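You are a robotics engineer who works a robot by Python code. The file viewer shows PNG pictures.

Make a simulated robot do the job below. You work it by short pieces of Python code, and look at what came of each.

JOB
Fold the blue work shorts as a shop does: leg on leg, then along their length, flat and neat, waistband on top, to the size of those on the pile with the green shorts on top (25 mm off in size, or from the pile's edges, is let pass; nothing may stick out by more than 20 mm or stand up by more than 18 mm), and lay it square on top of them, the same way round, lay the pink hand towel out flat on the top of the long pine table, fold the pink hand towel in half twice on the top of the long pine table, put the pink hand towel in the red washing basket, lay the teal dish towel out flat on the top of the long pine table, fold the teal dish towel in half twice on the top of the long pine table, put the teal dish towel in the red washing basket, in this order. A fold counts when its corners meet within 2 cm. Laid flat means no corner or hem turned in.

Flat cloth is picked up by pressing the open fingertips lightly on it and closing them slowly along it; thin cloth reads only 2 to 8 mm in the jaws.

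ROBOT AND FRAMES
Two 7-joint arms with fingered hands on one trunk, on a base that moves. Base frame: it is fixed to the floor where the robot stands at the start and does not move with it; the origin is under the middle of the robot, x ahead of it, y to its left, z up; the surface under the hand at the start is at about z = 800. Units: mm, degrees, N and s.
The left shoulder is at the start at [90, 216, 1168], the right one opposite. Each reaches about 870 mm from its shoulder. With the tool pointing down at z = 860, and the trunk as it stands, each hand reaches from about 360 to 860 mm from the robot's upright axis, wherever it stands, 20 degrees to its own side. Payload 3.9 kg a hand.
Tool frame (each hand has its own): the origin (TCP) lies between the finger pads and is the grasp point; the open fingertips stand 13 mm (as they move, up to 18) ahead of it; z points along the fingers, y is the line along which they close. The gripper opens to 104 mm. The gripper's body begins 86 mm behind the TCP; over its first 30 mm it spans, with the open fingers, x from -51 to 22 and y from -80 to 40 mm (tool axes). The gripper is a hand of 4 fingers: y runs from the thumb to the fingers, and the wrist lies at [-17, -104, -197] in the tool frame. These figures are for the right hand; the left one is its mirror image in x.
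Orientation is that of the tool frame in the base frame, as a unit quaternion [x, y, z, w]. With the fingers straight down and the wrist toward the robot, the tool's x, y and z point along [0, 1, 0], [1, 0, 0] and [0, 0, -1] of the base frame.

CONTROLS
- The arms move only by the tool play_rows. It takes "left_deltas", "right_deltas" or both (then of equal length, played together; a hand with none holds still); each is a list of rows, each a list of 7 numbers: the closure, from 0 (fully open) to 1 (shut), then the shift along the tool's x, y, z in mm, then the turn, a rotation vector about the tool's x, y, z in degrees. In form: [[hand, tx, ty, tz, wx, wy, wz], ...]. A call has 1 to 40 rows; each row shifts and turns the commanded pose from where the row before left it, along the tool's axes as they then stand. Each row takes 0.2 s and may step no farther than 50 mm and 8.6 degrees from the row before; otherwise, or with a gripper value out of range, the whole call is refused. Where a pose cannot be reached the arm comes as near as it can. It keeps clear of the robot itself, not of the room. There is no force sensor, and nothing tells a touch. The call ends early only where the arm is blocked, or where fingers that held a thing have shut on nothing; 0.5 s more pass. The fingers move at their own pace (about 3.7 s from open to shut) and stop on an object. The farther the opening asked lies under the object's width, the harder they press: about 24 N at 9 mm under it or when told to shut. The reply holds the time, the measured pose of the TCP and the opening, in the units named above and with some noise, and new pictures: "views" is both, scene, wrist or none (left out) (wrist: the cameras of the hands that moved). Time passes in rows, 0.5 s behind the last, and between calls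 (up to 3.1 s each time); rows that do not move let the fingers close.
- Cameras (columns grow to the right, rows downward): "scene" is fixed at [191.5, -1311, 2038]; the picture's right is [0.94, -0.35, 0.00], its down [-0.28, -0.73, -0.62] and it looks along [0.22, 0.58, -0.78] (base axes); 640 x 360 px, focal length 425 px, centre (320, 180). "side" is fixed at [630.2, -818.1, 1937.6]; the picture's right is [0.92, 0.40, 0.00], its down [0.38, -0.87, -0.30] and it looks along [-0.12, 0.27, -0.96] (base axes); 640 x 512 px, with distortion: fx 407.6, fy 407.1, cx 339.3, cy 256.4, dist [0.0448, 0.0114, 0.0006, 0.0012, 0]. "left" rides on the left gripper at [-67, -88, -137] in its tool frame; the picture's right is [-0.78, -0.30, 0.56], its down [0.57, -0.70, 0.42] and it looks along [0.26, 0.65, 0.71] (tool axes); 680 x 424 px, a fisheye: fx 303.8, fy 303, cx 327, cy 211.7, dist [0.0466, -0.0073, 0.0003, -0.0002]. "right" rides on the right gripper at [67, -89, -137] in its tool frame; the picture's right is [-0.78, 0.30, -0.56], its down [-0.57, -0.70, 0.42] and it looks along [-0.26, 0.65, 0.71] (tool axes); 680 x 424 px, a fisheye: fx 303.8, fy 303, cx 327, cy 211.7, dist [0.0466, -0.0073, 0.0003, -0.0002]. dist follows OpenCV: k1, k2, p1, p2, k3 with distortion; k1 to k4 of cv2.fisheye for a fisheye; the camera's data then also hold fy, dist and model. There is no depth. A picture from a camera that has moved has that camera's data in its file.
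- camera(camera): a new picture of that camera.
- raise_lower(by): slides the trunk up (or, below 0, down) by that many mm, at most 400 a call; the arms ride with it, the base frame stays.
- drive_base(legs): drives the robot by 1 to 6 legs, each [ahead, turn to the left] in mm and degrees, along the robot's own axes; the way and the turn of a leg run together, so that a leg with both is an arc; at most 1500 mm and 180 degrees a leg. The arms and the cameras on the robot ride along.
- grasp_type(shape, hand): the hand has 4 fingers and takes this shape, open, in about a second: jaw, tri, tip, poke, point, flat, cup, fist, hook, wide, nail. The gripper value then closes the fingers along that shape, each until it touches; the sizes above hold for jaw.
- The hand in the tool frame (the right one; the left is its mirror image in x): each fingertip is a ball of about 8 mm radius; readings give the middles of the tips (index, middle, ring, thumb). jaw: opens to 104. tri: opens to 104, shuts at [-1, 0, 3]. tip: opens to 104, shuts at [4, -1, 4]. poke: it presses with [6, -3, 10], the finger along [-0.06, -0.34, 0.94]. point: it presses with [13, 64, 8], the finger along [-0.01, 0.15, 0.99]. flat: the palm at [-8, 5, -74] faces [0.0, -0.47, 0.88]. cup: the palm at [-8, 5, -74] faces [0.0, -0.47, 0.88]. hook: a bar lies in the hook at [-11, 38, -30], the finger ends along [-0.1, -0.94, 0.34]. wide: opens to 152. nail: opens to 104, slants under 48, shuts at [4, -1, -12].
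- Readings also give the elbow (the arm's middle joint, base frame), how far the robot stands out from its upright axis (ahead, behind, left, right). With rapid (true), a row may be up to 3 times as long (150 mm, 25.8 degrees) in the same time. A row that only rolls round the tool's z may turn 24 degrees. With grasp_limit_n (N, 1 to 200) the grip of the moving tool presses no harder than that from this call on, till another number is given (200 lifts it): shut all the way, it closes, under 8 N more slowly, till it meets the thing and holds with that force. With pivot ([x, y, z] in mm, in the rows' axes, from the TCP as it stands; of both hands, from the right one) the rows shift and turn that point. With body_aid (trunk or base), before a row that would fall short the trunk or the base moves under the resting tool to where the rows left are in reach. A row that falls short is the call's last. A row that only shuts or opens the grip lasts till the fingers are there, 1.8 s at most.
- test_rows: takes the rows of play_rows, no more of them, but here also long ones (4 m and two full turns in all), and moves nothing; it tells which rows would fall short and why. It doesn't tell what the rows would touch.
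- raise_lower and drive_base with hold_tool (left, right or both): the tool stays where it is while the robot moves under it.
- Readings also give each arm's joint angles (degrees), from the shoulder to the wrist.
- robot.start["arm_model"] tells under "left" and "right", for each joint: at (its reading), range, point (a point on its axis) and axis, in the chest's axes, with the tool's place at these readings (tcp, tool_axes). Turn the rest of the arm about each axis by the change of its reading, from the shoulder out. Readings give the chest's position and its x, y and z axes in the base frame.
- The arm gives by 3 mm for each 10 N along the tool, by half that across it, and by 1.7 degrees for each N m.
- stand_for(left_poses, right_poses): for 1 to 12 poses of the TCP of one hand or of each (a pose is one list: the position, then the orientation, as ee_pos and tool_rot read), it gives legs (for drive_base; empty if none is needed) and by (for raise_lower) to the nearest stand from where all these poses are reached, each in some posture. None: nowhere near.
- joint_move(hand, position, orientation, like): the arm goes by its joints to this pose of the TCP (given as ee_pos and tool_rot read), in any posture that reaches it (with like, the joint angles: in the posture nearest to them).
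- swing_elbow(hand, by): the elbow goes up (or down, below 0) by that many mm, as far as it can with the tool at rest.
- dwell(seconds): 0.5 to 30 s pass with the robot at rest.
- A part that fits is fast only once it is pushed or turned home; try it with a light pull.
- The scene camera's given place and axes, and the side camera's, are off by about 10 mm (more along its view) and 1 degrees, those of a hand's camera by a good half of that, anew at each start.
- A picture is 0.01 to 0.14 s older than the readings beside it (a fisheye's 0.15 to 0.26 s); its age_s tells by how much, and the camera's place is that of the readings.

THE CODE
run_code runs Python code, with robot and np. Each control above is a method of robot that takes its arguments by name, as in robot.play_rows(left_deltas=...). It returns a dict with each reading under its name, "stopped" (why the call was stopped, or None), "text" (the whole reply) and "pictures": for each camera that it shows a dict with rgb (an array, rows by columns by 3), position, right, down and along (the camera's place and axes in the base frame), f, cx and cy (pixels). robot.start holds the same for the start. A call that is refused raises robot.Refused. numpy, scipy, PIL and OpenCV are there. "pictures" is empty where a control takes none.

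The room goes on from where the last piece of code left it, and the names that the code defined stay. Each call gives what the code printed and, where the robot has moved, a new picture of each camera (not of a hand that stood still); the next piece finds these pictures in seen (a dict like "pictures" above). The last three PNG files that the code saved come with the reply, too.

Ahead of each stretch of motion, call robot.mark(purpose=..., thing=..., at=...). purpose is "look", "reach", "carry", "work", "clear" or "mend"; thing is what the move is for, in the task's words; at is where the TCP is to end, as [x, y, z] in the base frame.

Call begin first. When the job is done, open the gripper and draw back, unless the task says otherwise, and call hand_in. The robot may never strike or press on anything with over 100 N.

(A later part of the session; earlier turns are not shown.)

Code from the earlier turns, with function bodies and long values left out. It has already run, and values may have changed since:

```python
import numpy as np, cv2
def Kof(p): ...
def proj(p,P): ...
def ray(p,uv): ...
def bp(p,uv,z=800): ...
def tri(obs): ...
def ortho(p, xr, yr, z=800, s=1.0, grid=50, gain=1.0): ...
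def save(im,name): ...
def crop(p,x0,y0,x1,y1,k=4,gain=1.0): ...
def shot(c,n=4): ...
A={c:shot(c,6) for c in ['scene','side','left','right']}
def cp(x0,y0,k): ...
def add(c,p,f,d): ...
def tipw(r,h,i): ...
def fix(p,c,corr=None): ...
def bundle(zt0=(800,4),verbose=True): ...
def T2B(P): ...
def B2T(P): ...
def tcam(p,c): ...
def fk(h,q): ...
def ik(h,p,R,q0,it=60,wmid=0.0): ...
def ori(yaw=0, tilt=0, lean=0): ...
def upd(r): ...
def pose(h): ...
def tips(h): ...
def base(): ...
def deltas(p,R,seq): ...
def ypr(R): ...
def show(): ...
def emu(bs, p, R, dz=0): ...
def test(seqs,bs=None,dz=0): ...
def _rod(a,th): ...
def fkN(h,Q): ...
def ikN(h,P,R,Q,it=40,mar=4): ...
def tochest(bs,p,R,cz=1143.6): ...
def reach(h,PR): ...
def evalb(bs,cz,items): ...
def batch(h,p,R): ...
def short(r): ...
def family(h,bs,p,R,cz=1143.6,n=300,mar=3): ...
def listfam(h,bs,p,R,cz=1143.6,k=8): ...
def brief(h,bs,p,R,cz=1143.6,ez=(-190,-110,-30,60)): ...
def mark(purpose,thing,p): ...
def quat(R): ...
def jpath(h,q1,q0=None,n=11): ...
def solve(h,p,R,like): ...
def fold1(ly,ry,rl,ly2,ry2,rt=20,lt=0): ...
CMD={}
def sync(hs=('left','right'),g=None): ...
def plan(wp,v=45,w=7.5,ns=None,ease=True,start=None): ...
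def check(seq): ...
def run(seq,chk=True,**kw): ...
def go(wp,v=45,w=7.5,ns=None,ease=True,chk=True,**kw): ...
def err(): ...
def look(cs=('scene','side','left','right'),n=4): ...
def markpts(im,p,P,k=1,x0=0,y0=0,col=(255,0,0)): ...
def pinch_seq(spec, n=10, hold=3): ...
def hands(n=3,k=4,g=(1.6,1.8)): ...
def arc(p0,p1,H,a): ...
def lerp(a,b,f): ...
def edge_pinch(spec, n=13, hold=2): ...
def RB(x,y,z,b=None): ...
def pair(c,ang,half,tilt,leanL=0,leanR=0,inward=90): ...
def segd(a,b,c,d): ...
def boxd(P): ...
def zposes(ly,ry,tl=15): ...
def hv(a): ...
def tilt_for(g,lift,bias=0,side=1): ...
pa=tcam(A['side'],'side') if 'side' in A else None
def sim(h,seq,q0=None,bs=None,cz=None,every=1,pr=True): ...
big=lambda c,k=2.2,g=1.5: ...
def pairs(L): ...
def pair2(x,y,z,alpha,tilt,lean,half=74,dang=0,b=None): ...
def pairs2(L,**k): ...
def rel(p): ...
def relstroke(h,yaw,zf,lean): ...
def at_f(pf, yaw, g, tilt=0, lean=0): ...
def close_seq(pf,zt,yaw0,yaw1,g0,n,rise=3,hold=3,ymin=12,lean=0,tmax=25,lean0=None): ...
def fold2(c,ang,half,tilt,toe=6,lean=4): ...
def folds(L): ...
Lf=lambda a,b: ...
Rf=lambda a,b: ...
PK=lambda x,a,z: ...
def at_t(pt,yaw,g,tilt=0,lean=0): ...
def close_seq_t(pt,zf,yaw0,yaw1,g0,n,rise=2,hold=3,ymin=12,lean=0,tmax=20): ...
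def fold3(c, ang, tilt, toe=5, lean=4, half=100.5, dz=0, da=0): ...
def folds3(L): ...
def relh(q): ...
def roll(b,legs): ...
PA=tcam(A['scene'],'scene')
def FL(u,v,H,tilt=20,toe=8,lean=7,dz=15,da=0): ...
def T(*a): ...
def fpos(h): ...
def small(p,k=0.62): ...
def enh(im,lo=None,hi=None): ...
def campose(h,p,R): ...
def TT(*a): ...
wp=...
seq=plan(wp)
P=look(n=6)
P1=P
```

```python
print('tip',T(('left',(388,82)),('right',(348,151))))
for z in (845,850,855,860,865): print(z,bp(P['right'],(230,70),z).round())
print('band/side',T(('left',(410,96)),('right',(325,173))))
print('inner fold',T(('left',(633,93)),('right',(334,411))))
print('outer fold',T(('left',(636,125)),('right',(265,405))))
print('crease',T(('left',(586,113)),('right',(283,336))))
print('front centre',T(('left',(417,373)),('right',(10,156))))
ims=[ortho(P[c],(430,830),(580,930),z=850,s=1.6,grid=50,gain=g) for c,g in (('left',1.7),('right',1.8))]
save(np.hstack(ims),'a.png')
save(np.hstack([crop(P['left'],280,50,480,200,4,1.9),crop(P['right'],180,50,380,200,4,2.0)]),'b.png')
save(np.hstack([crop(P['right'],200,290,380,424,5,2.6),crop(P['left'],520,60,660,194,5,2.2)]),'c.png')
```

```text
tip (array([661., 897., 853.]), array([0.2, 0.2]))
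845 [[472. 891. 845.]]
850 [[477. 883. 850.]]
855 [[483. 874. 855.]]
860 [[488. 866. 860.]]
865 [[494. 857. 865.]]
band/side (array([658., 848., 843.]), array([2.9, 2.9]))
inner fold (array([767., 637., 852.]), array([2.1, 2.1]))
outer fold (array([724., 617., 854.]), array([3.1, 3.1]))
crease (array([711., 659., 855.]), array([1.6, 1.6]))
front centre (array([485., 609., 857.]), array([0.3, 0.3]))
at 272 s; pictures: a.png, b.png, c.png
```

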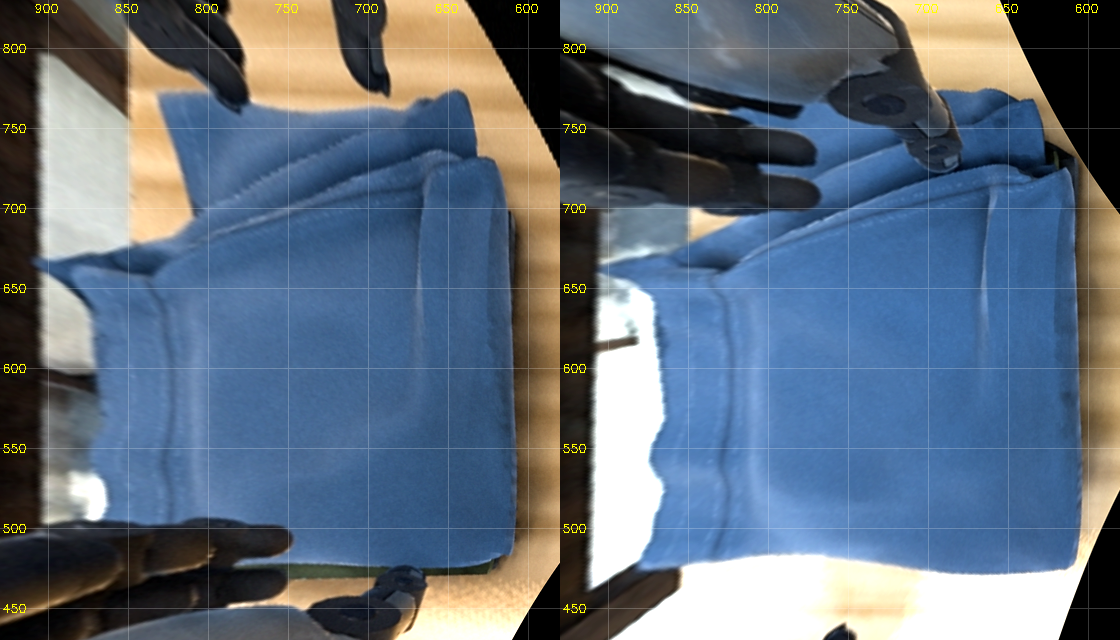

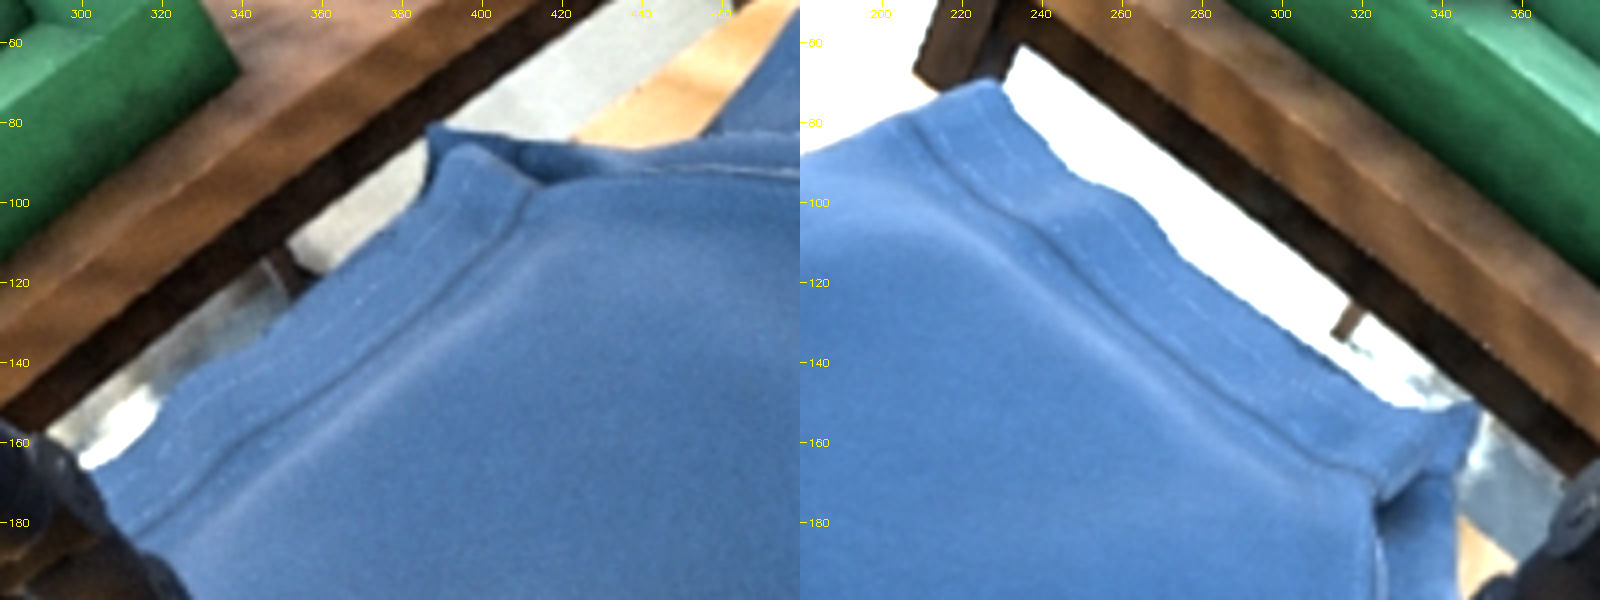

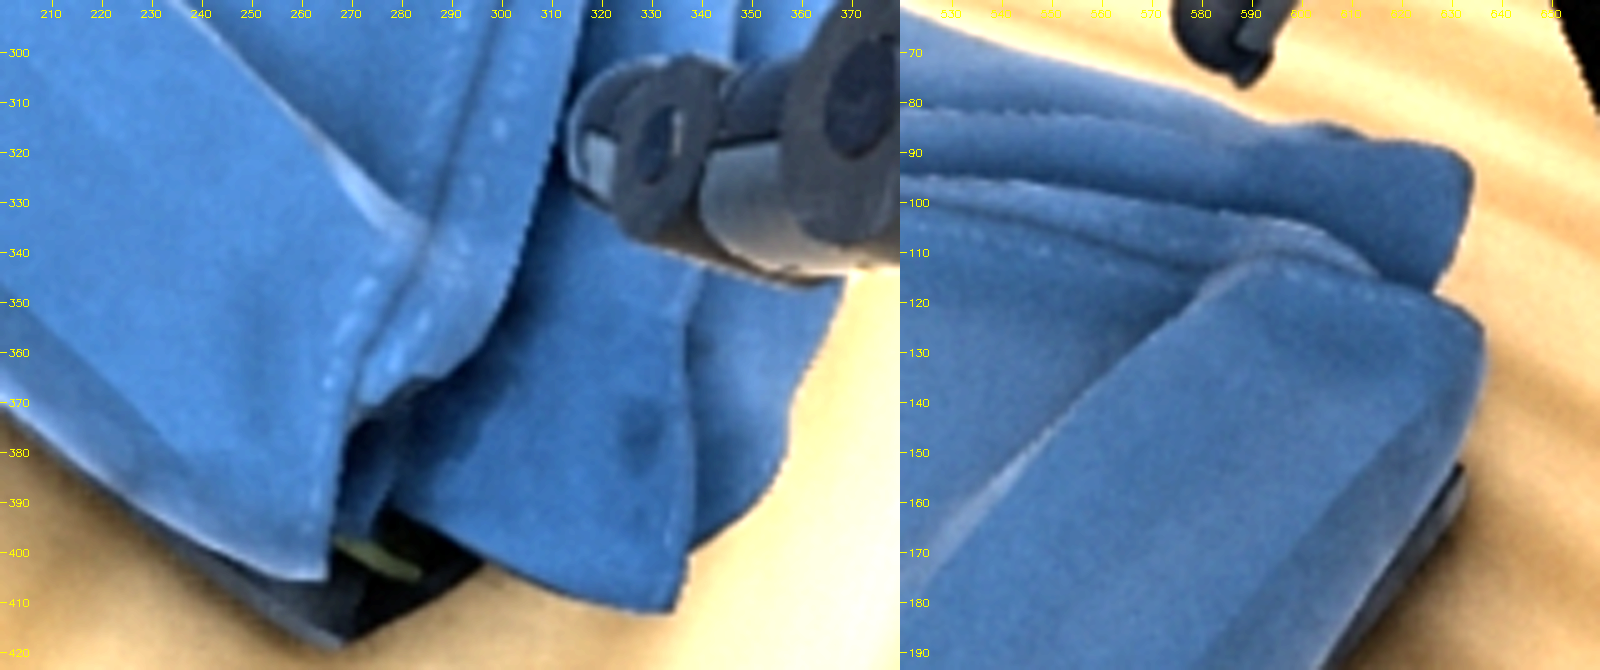

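```python
wp={'right':[at_f((756,682,885),92,0.6,0,8),at_f((758,672,864),92,0.6,0,8)]}
seq=plan(wp,v=30)
sim('right',seq['right'],every=2)
mark('work','blue work shorts',wp['right'][-1][0])
r=run(seq)
err()
P=look(('left','right'))
save(np.hstack([crop(P['right'],220,150,440,370,3,2.2),crop(P['left'],440,0,660,220,3,2.0)]),'a.png')
ims=[ortho(P[c],(680,830),(580,780),z=851,s=3,grid=25,gain=g) for c,g in (('left',1.7),('right',1.8))]
save(np.hstack(ims),'b.png')
```

```text
0 [725. 683. 905.] e 0.0 [3, 67, -7, 103, 90, -52, -25] el [ 646.  242. 1115.] wr [ 785.  565. 1084.] box 484.0
2 [757. 655. 891.] e 0.0 [2, 70, -8, 100, 88, -54, -19] el [ 649.  237. 1126.] wr [ 805.  551. 1082.] box 500.0
4 [760. 643. 868.] e 0.0 [0, 69, -9, 98, 88, -52, -21] el [ 645.  232. 1120.] wr [ 807.  540. 1060.] box 499.0
left cmd [485. 680. 900.] g 0.60 err [-1.  -1.1  0.5] rot [-0.  -0.1  0.1] gap 39.7 
    tipsT [[498.4, 705.2, 901.6], [479.6, 709.9, 899.9], [458.4, 713.8, 901.7], [478.1, 651.6, 893.3]] 
    tool [[-8.6, 28.5, 3.8], [10.9, 29.1, 3.6], [32.1, 29.1, -0.6], [0.8, -28.7, 3.2]]
right cmd [759.6 642.6 867.8] g 0.60 err [ 0.2 -1.9  1.5] rot [-0.1 -0.1 -0.1] gap 40.9 
    tipsT [[749.4, 668.4, 866.6], [768.9, 669.3, 864.6], [790.0, 670.5, 865.4], [760.6, 611.8, 866.4]] 
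    tool [[8.9, 28.0, 4.0], [-10.7, 28.2, 3.3], [-31.5, 28.6, -0.4], [-0.2, -29.0, 2.9]]
at 273 s; pictures: scene, right, side, a.png, b.png
```

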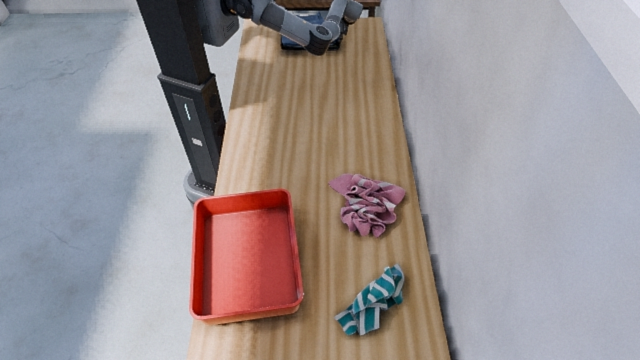

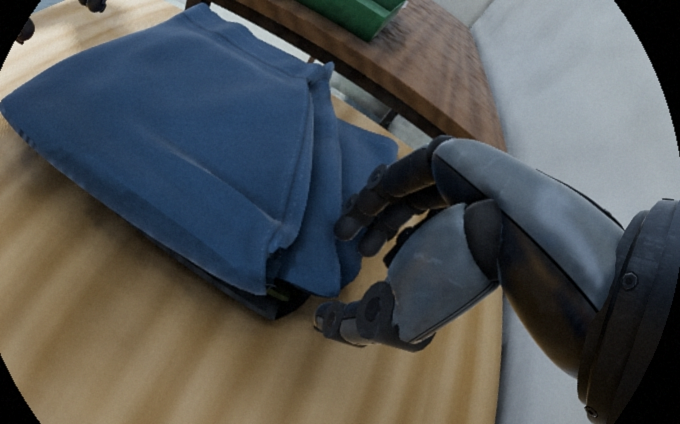

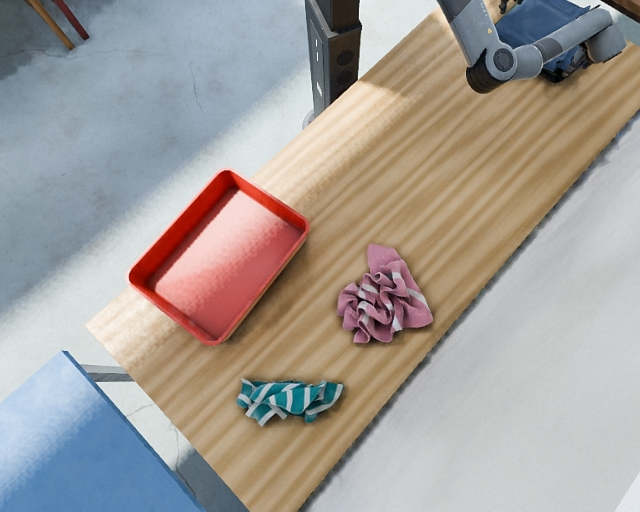

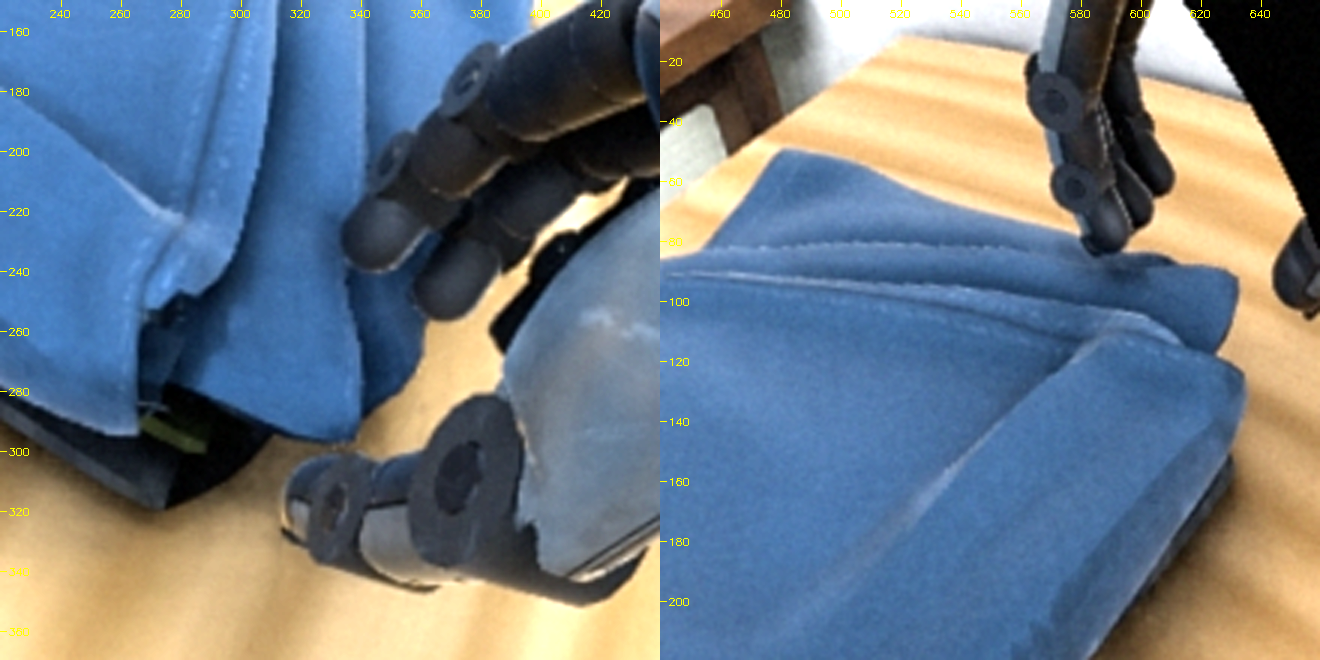

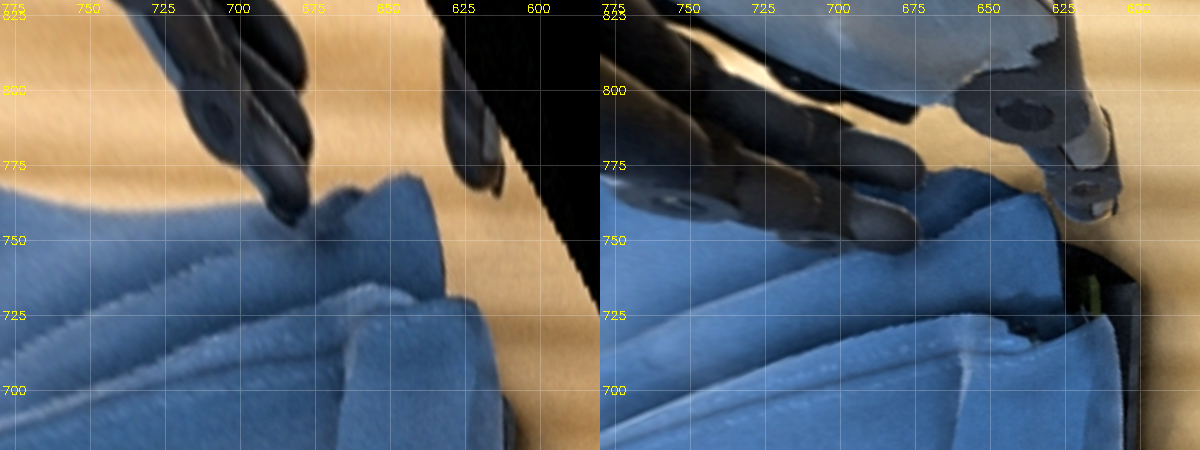

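```python
wp={'right':[at_f((752,667,856),92,0.6,0,8),at_f((752,666,848),92,0.6,0,8)]}
r=run(plan(wp,ns=[1,2]))
err()
P=look(('left','right'))
save(np.hstack([crop(P['right'],220,150,440,370,3,2.2),crop(P['left'],440,0,660,220,3,2.0)]),'a.png')
```

```text
left cmd [485. 680. 900.] g 0.60 err [-0.9 -0.9  0.5] rot [-0.  -0.1  0.1] gap 39.7 
    tipsT [[498.5, 705.4, 901.6], [479.6, 710.1, 899.9], [458.4, 714.0, 901.7], [478.1, 651.8, 893.3]] 
    tool [[-8.6, 28.5, 3.8], [10.9, 29.1, 3.6], [32.1, 29.1, -0.6], [0.8, -28.7, 3.2]]
right cmd [753.6 636.6 851.8] g 0.60 err [-0.2 -1.5  1.6] rot [-0.1 -0.1 -0.1] gap 41.2 
    tipsT [[742.9, 662.7, 850.7], [762.3, 664.6, 848.3], [783.5, 664.8, 849.5], [754.2, 606.1, 850.5]] 
    tool [[8.9, 28.0, 4.0], [-10.7, 29.2, 3.7], [-31.5, 28.6, -0.4], [-0.2, -29.0, 2.9]]
at 274 s; pictures: scene, right, side, a.png
```

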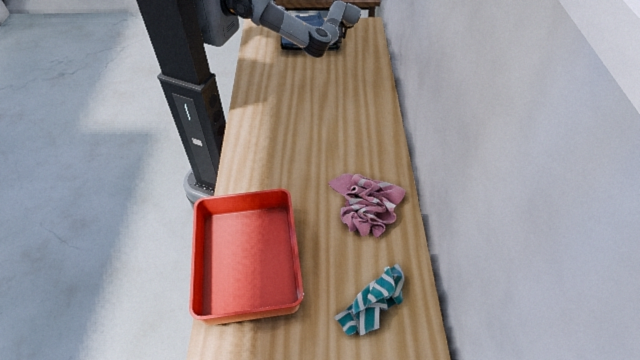

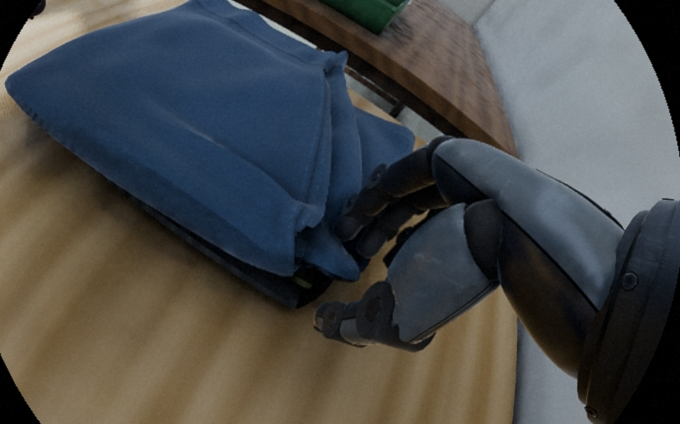

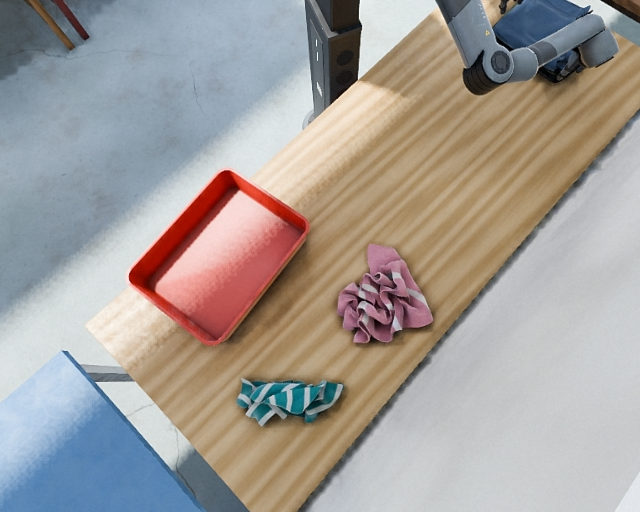

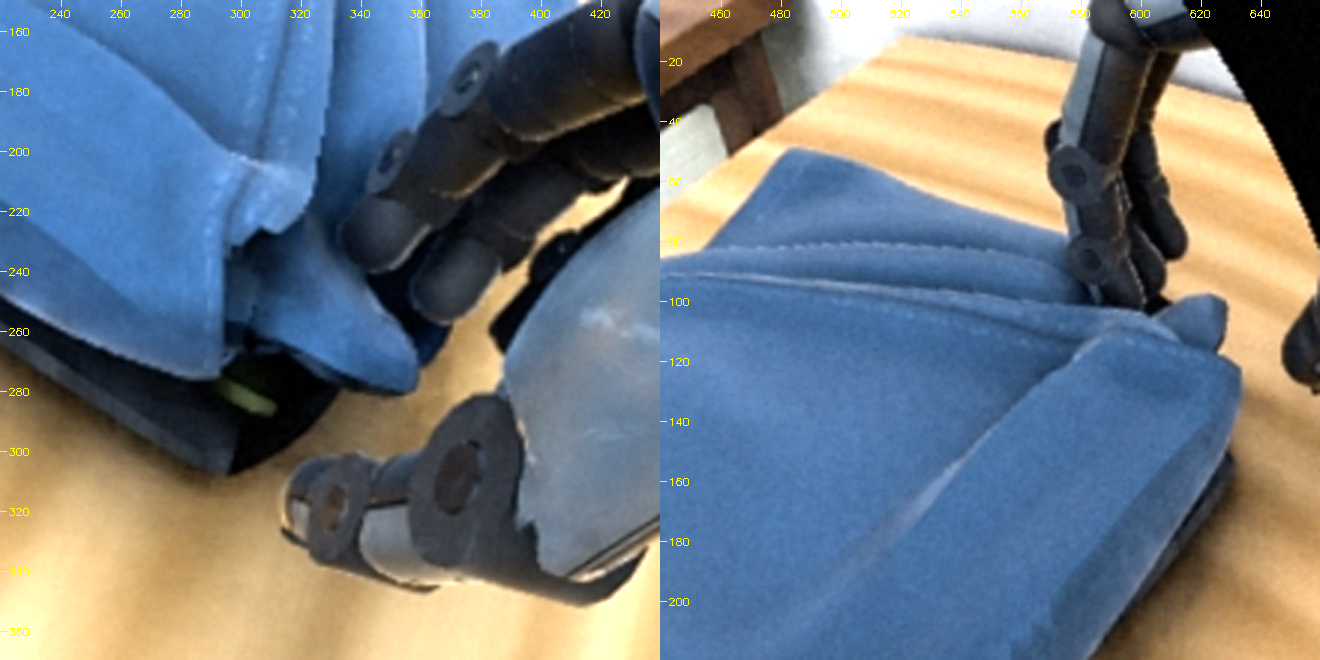

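```python
def ez(h): return pose(h)[0][2]-CMD[h][0][2]
z=848
for dz in (5,2.5,2):
    z-=dz
    r=run(plan({'right':[at_f((752,665,z),92,0.6,0,8)]},ns=[1]))
    print(z,ez('right'))
    if ez('right')>2.2: break
r=run(plan({'right':[at_f((753,647,z),92,0.6,0,8)]},ns=[4]))
err()
P=look(('left','right'))
save(np.hstack([crop(P['right'],220,20,440,370,3,2.2),crop(P['left'],360,0,660,350,3,2.0)]),'a.png')
print(bp(P['left'],(388,82),853))
```

```text
843 2.5369813387819704
left cmd [485. 680. 900.] g 0.60 err [-1.1 -0.9  0.5] rot [-0.  -0.1  0.1] gap 39.7 
    tipsT [[498.3, 705.4, 901.6], [479.4, 710.0, 899.9], [458.2, 714.0, 901.7], [478.0, 651.7, 893.3]] 
    tool [[-8.6, 28.5, 3.8], [10.9, 29.1, 3.6], [32.1, 29.1, -0.6], [0.8, -28.7, 3.2]]
right cmd [754.6 617.6 846.8] g 0.60 err [ 0.1 -1.5  1.4] rot [-0.1 -0.1  0. ] gap 41.8 
    tipsT [[743.8, 643.9, 846.3], [764.1, 645.9, 842.1], [784.9, 645.8, 844.3], [755.4, 587.1, 845.3]] 
    tool [[9.5, 28.1, 3.3], [-11.2, 29.4, 4.6], [-31.5, 28.6, -0.4], [-0.2, -29.0, 2.9]]
[[662.5 896.4 853. ]]
at 276 s; pictures: scene, right, side, a.png
```

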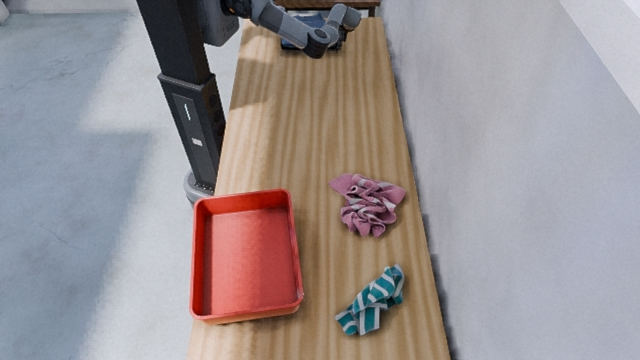

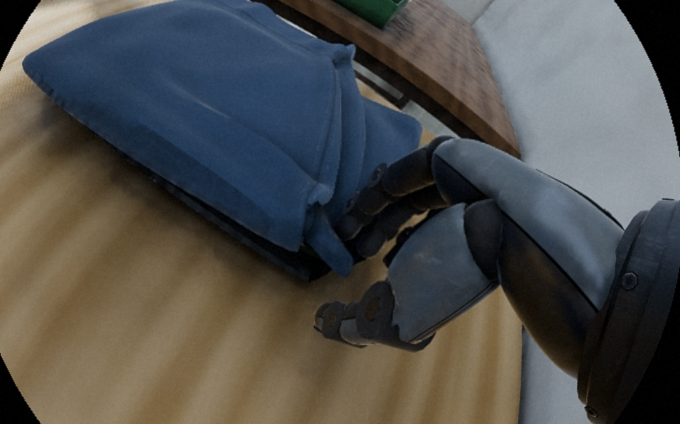

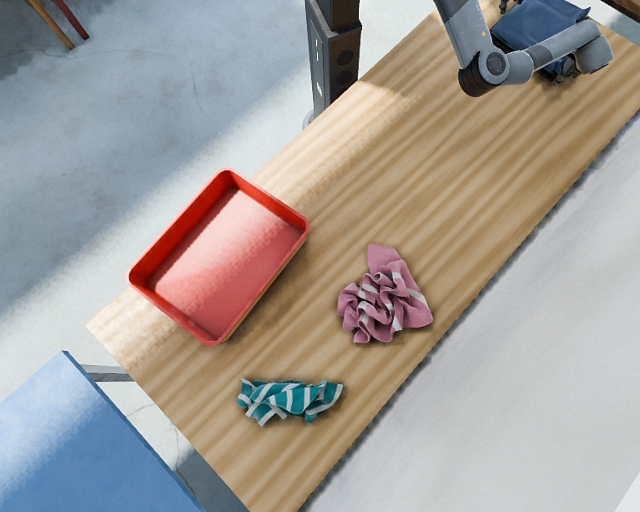

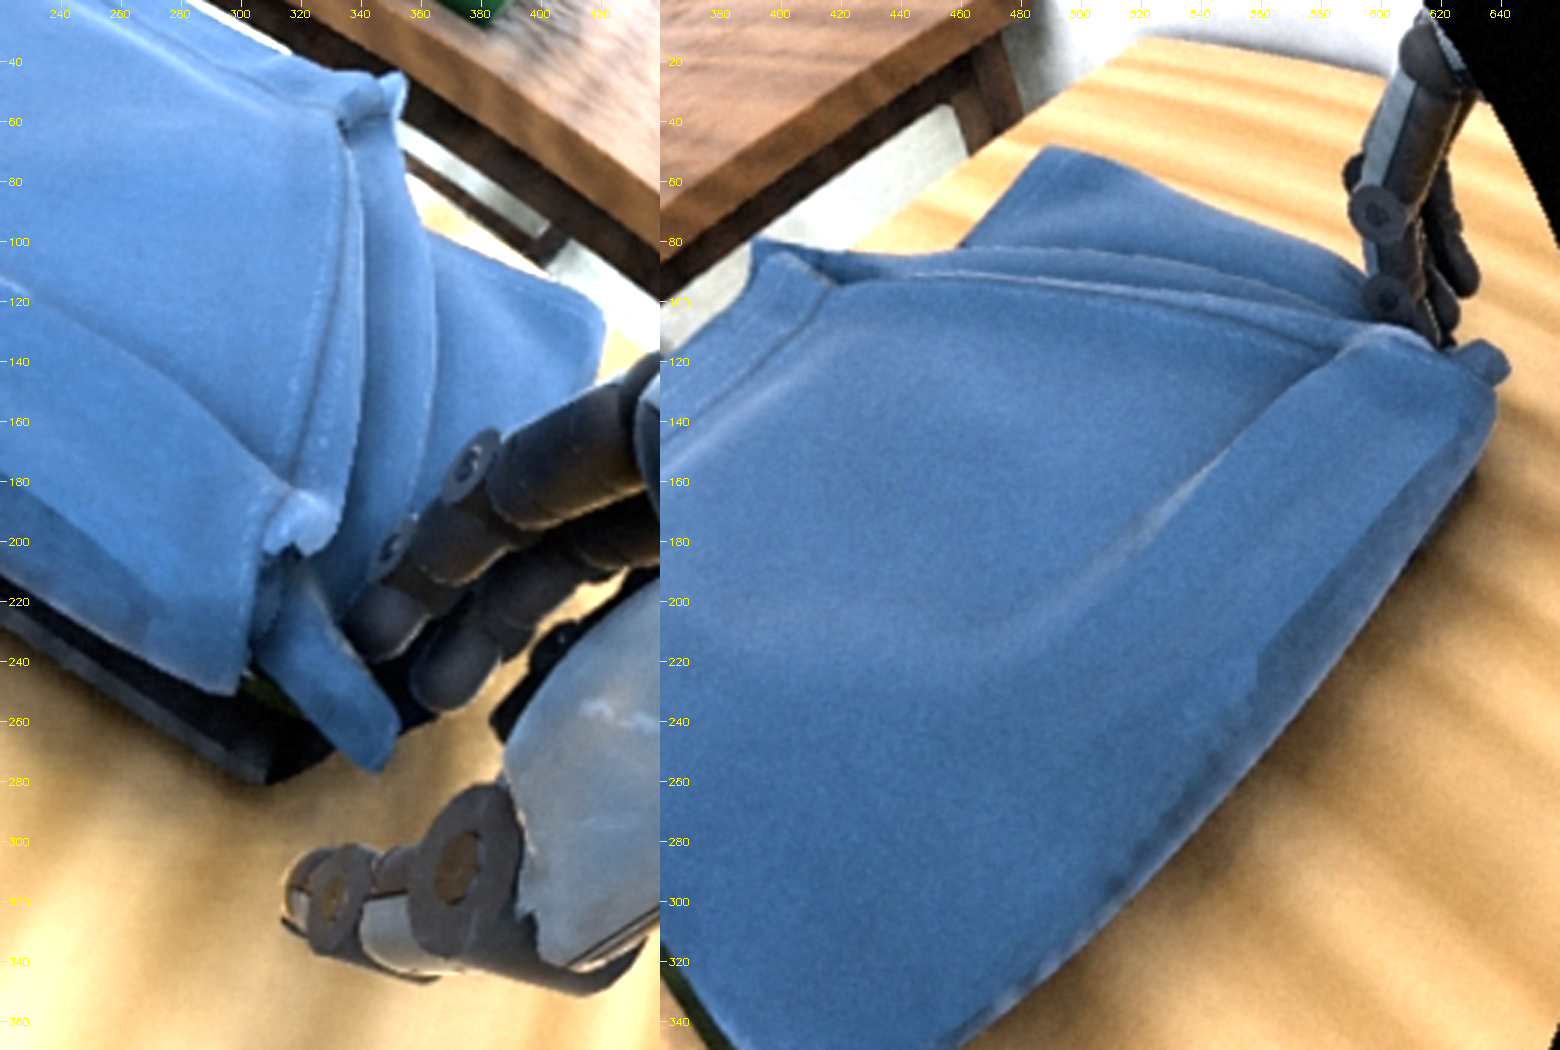

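```python
wp={'right':[at_f((756,645,880),92,0.6,0,8),(np.array([745,660,950.]),ori(98,2,6),0.6)]}
mark('clear','blue work shorts',wp['right'][-1][0])
r=run(plan(wp))
P=look(n=6); P2=P
save(np.vstack([big('left',1.7,1.4),big('right',1.7,1.6)]),'a.png')
ims=[ortho(P[c],(430,830),(580,930),z=852,s=1.6,grid=50,gain=g) for c,g in (('left',1.7),('right',1.8))]
save(np.hstack(ims),'b.png')
```

```text
at 278 s; pictures: scene, right, side, a.png, b.png
```

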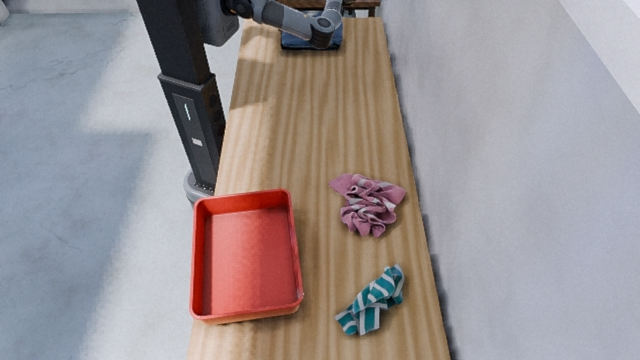

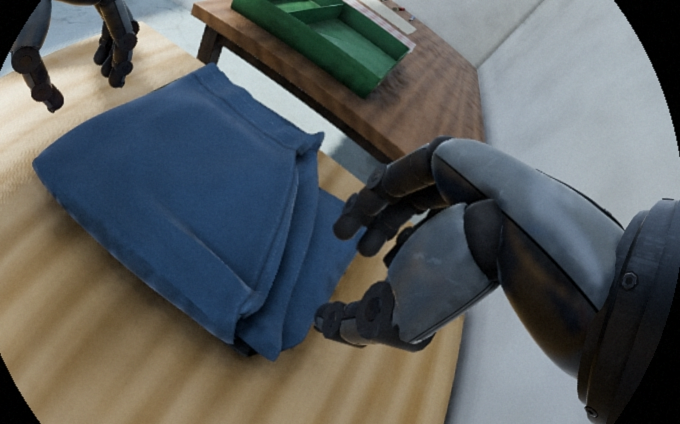

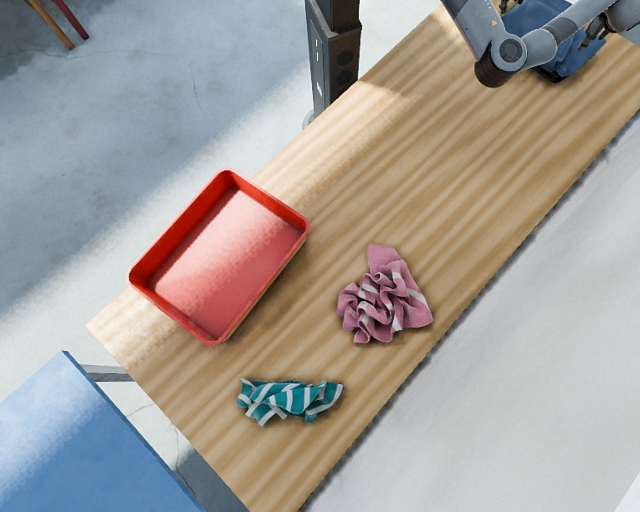

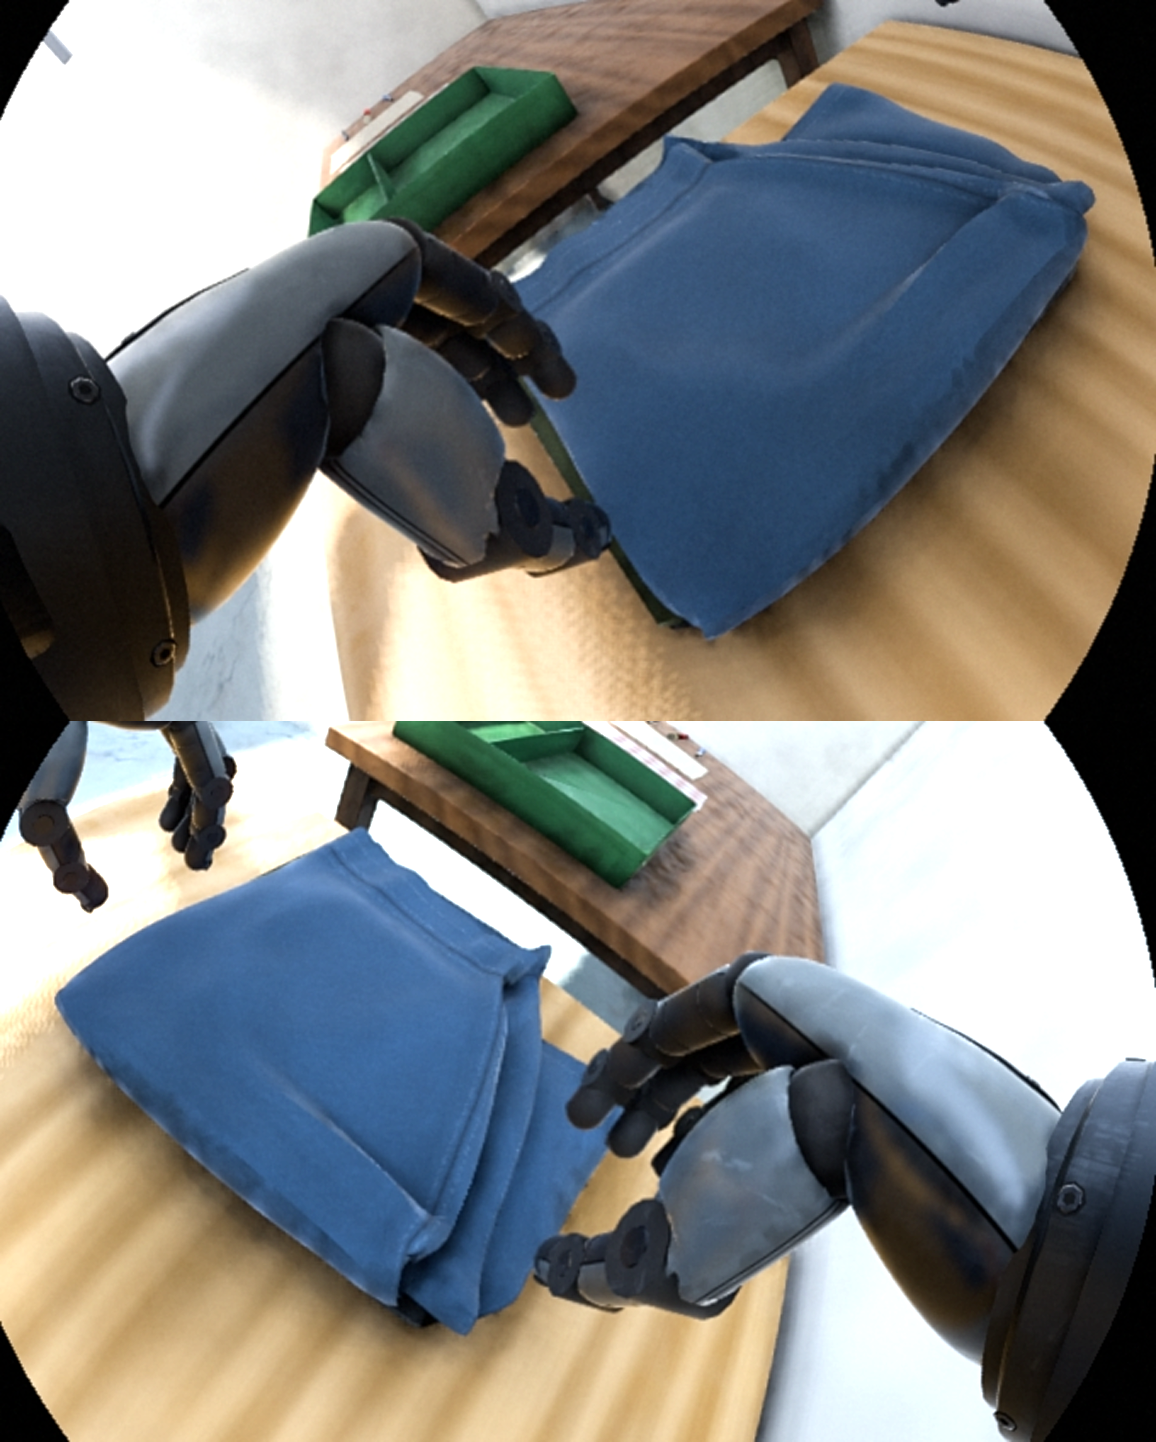

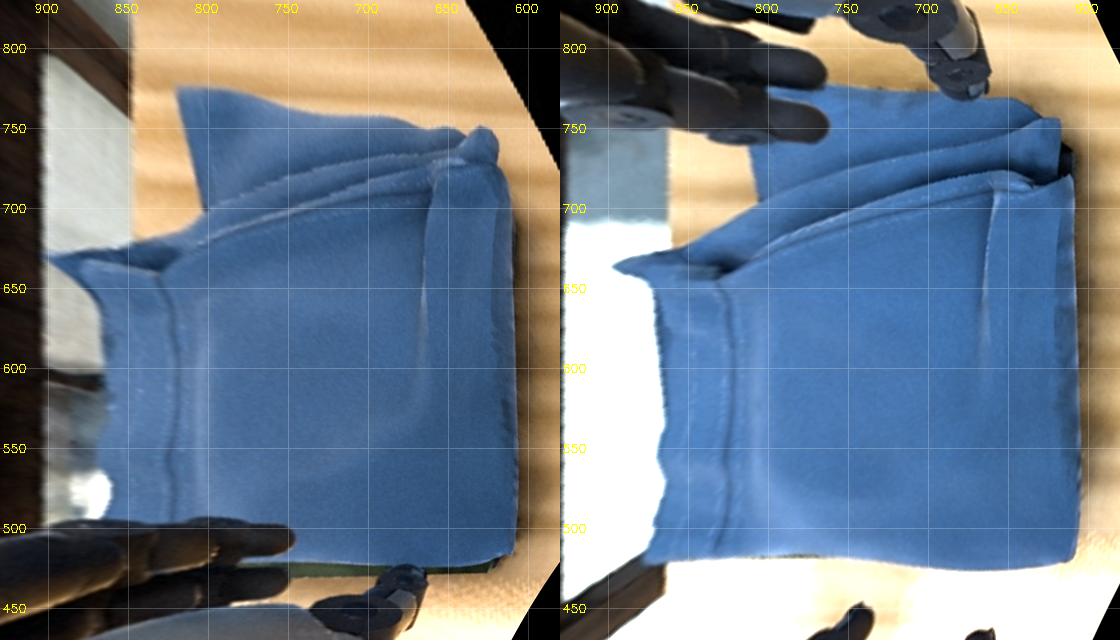

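```python
print('tip',T(('left',(392,80)),('right',(323.5,132.5))))
print('inner fold',T(('left',(643,118)),('right',(276,360))))
print('outer fold',T(('left',(638,133)),('right',(234,344))))
print('front centre',T(('left',(417,375)),('right',(32,163))))
print('hem',bp(P['left'],(489,49),842))
print('waist centre',TT((P['right'],(212,62.5)),(P1['right'],(229,69))))
# green outline from the start pictures
save(np.hstack([crop(pa,470,0,630,100,5,1.5),crop(P['side'],470,0,630,100,5,1.5)]),'a.png')
save(np.hstack([crop(PA,270,0,360,60,8,1.5),crop(P['scene'],270,0,360,60,8,1.5)]),'b.png')
ims=[ortho(A[c],(430,830),(580,930),z=z,s=1.6,grid=50,gain=g) for c,g,z in (('left',1.7,832),('scene',1.5,832))]
save(np.hstack(ims),'c.png')
```

```text
tip (array([665., 890., 856.]), array([0.3, 0.3]))
inner fold (array([761., 624., 836.]), array([0.1, 0.1]))
outer fold (array([722., 614., 850.]), array([1.9, 1.9]))
front centre (array([485., 609., 856.]), array([0.2, 0.2]))
hem [[787.6 833.6 842. ]]
waist centre (array([490. , 860. , 863.7]), array([0.1, 0.1]))
at 278 s; pictures: a.png, b.png, c.png
```

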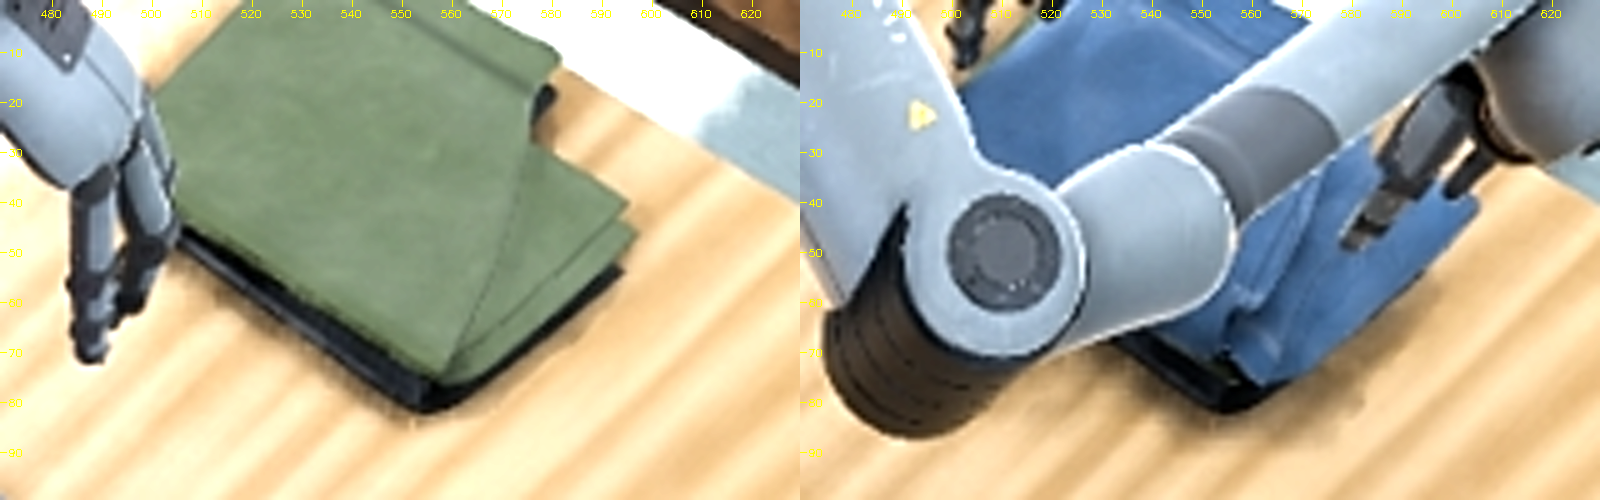

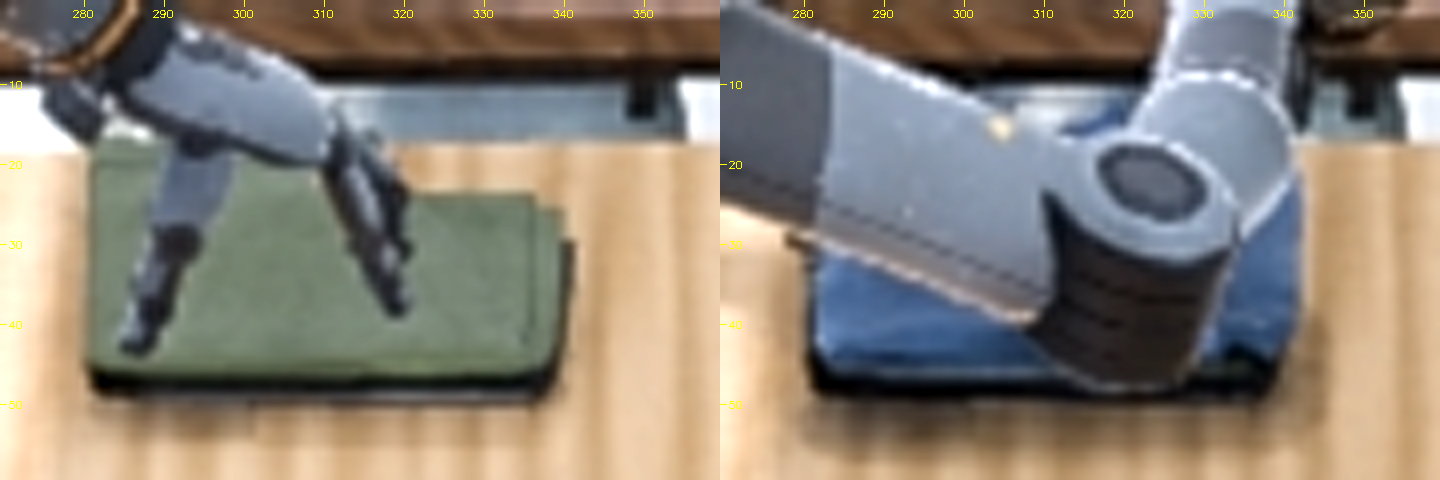

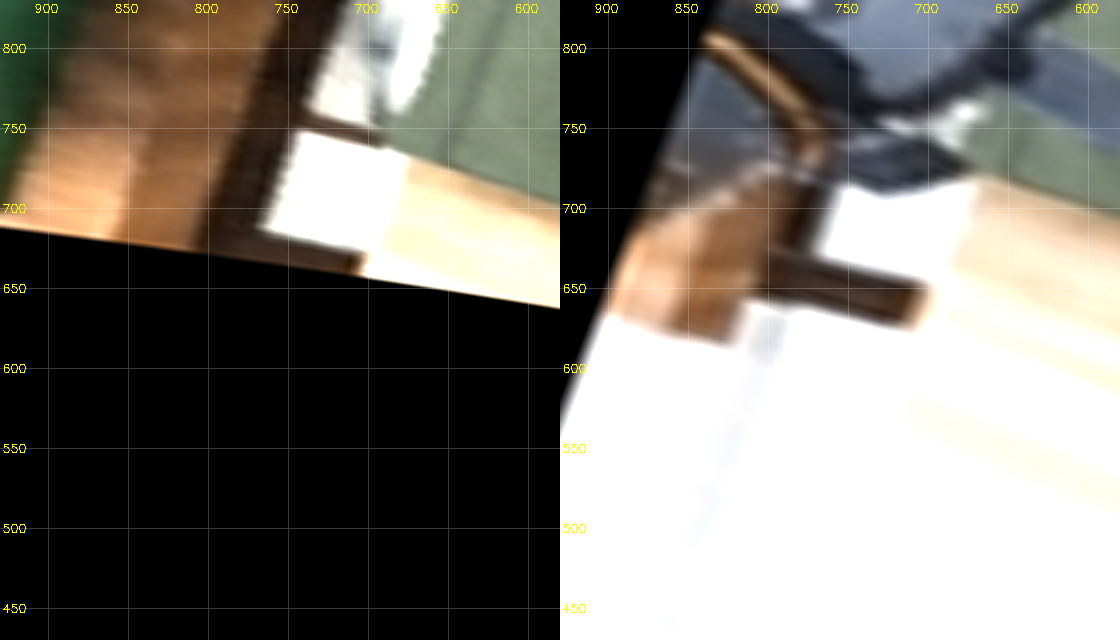

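```python
Q=look(('side','scene'),n=16)
save(np.hstack([crop(Q['side'],325,235,445,355,7,1.1),crop(Q['scene'],320,160,415,255,8.85,1.1)[:840,:840]]),'a.png')
save(np.hstack([crop(Q['side'],228,345,348,450,7,1.1),crop(Q['scene'],325,258,415,340,9,1.1)[:735,:810]]),'b.png')
save(np.hstack([ortho(Q[c],(640,1000),(-820,-130),z=808,s=1.15,grid=50,gain=1.1) for c in ('side','scene')]),'c.png')
```

```text
at 278 s; pictures: a.png, b.png, c.png
```

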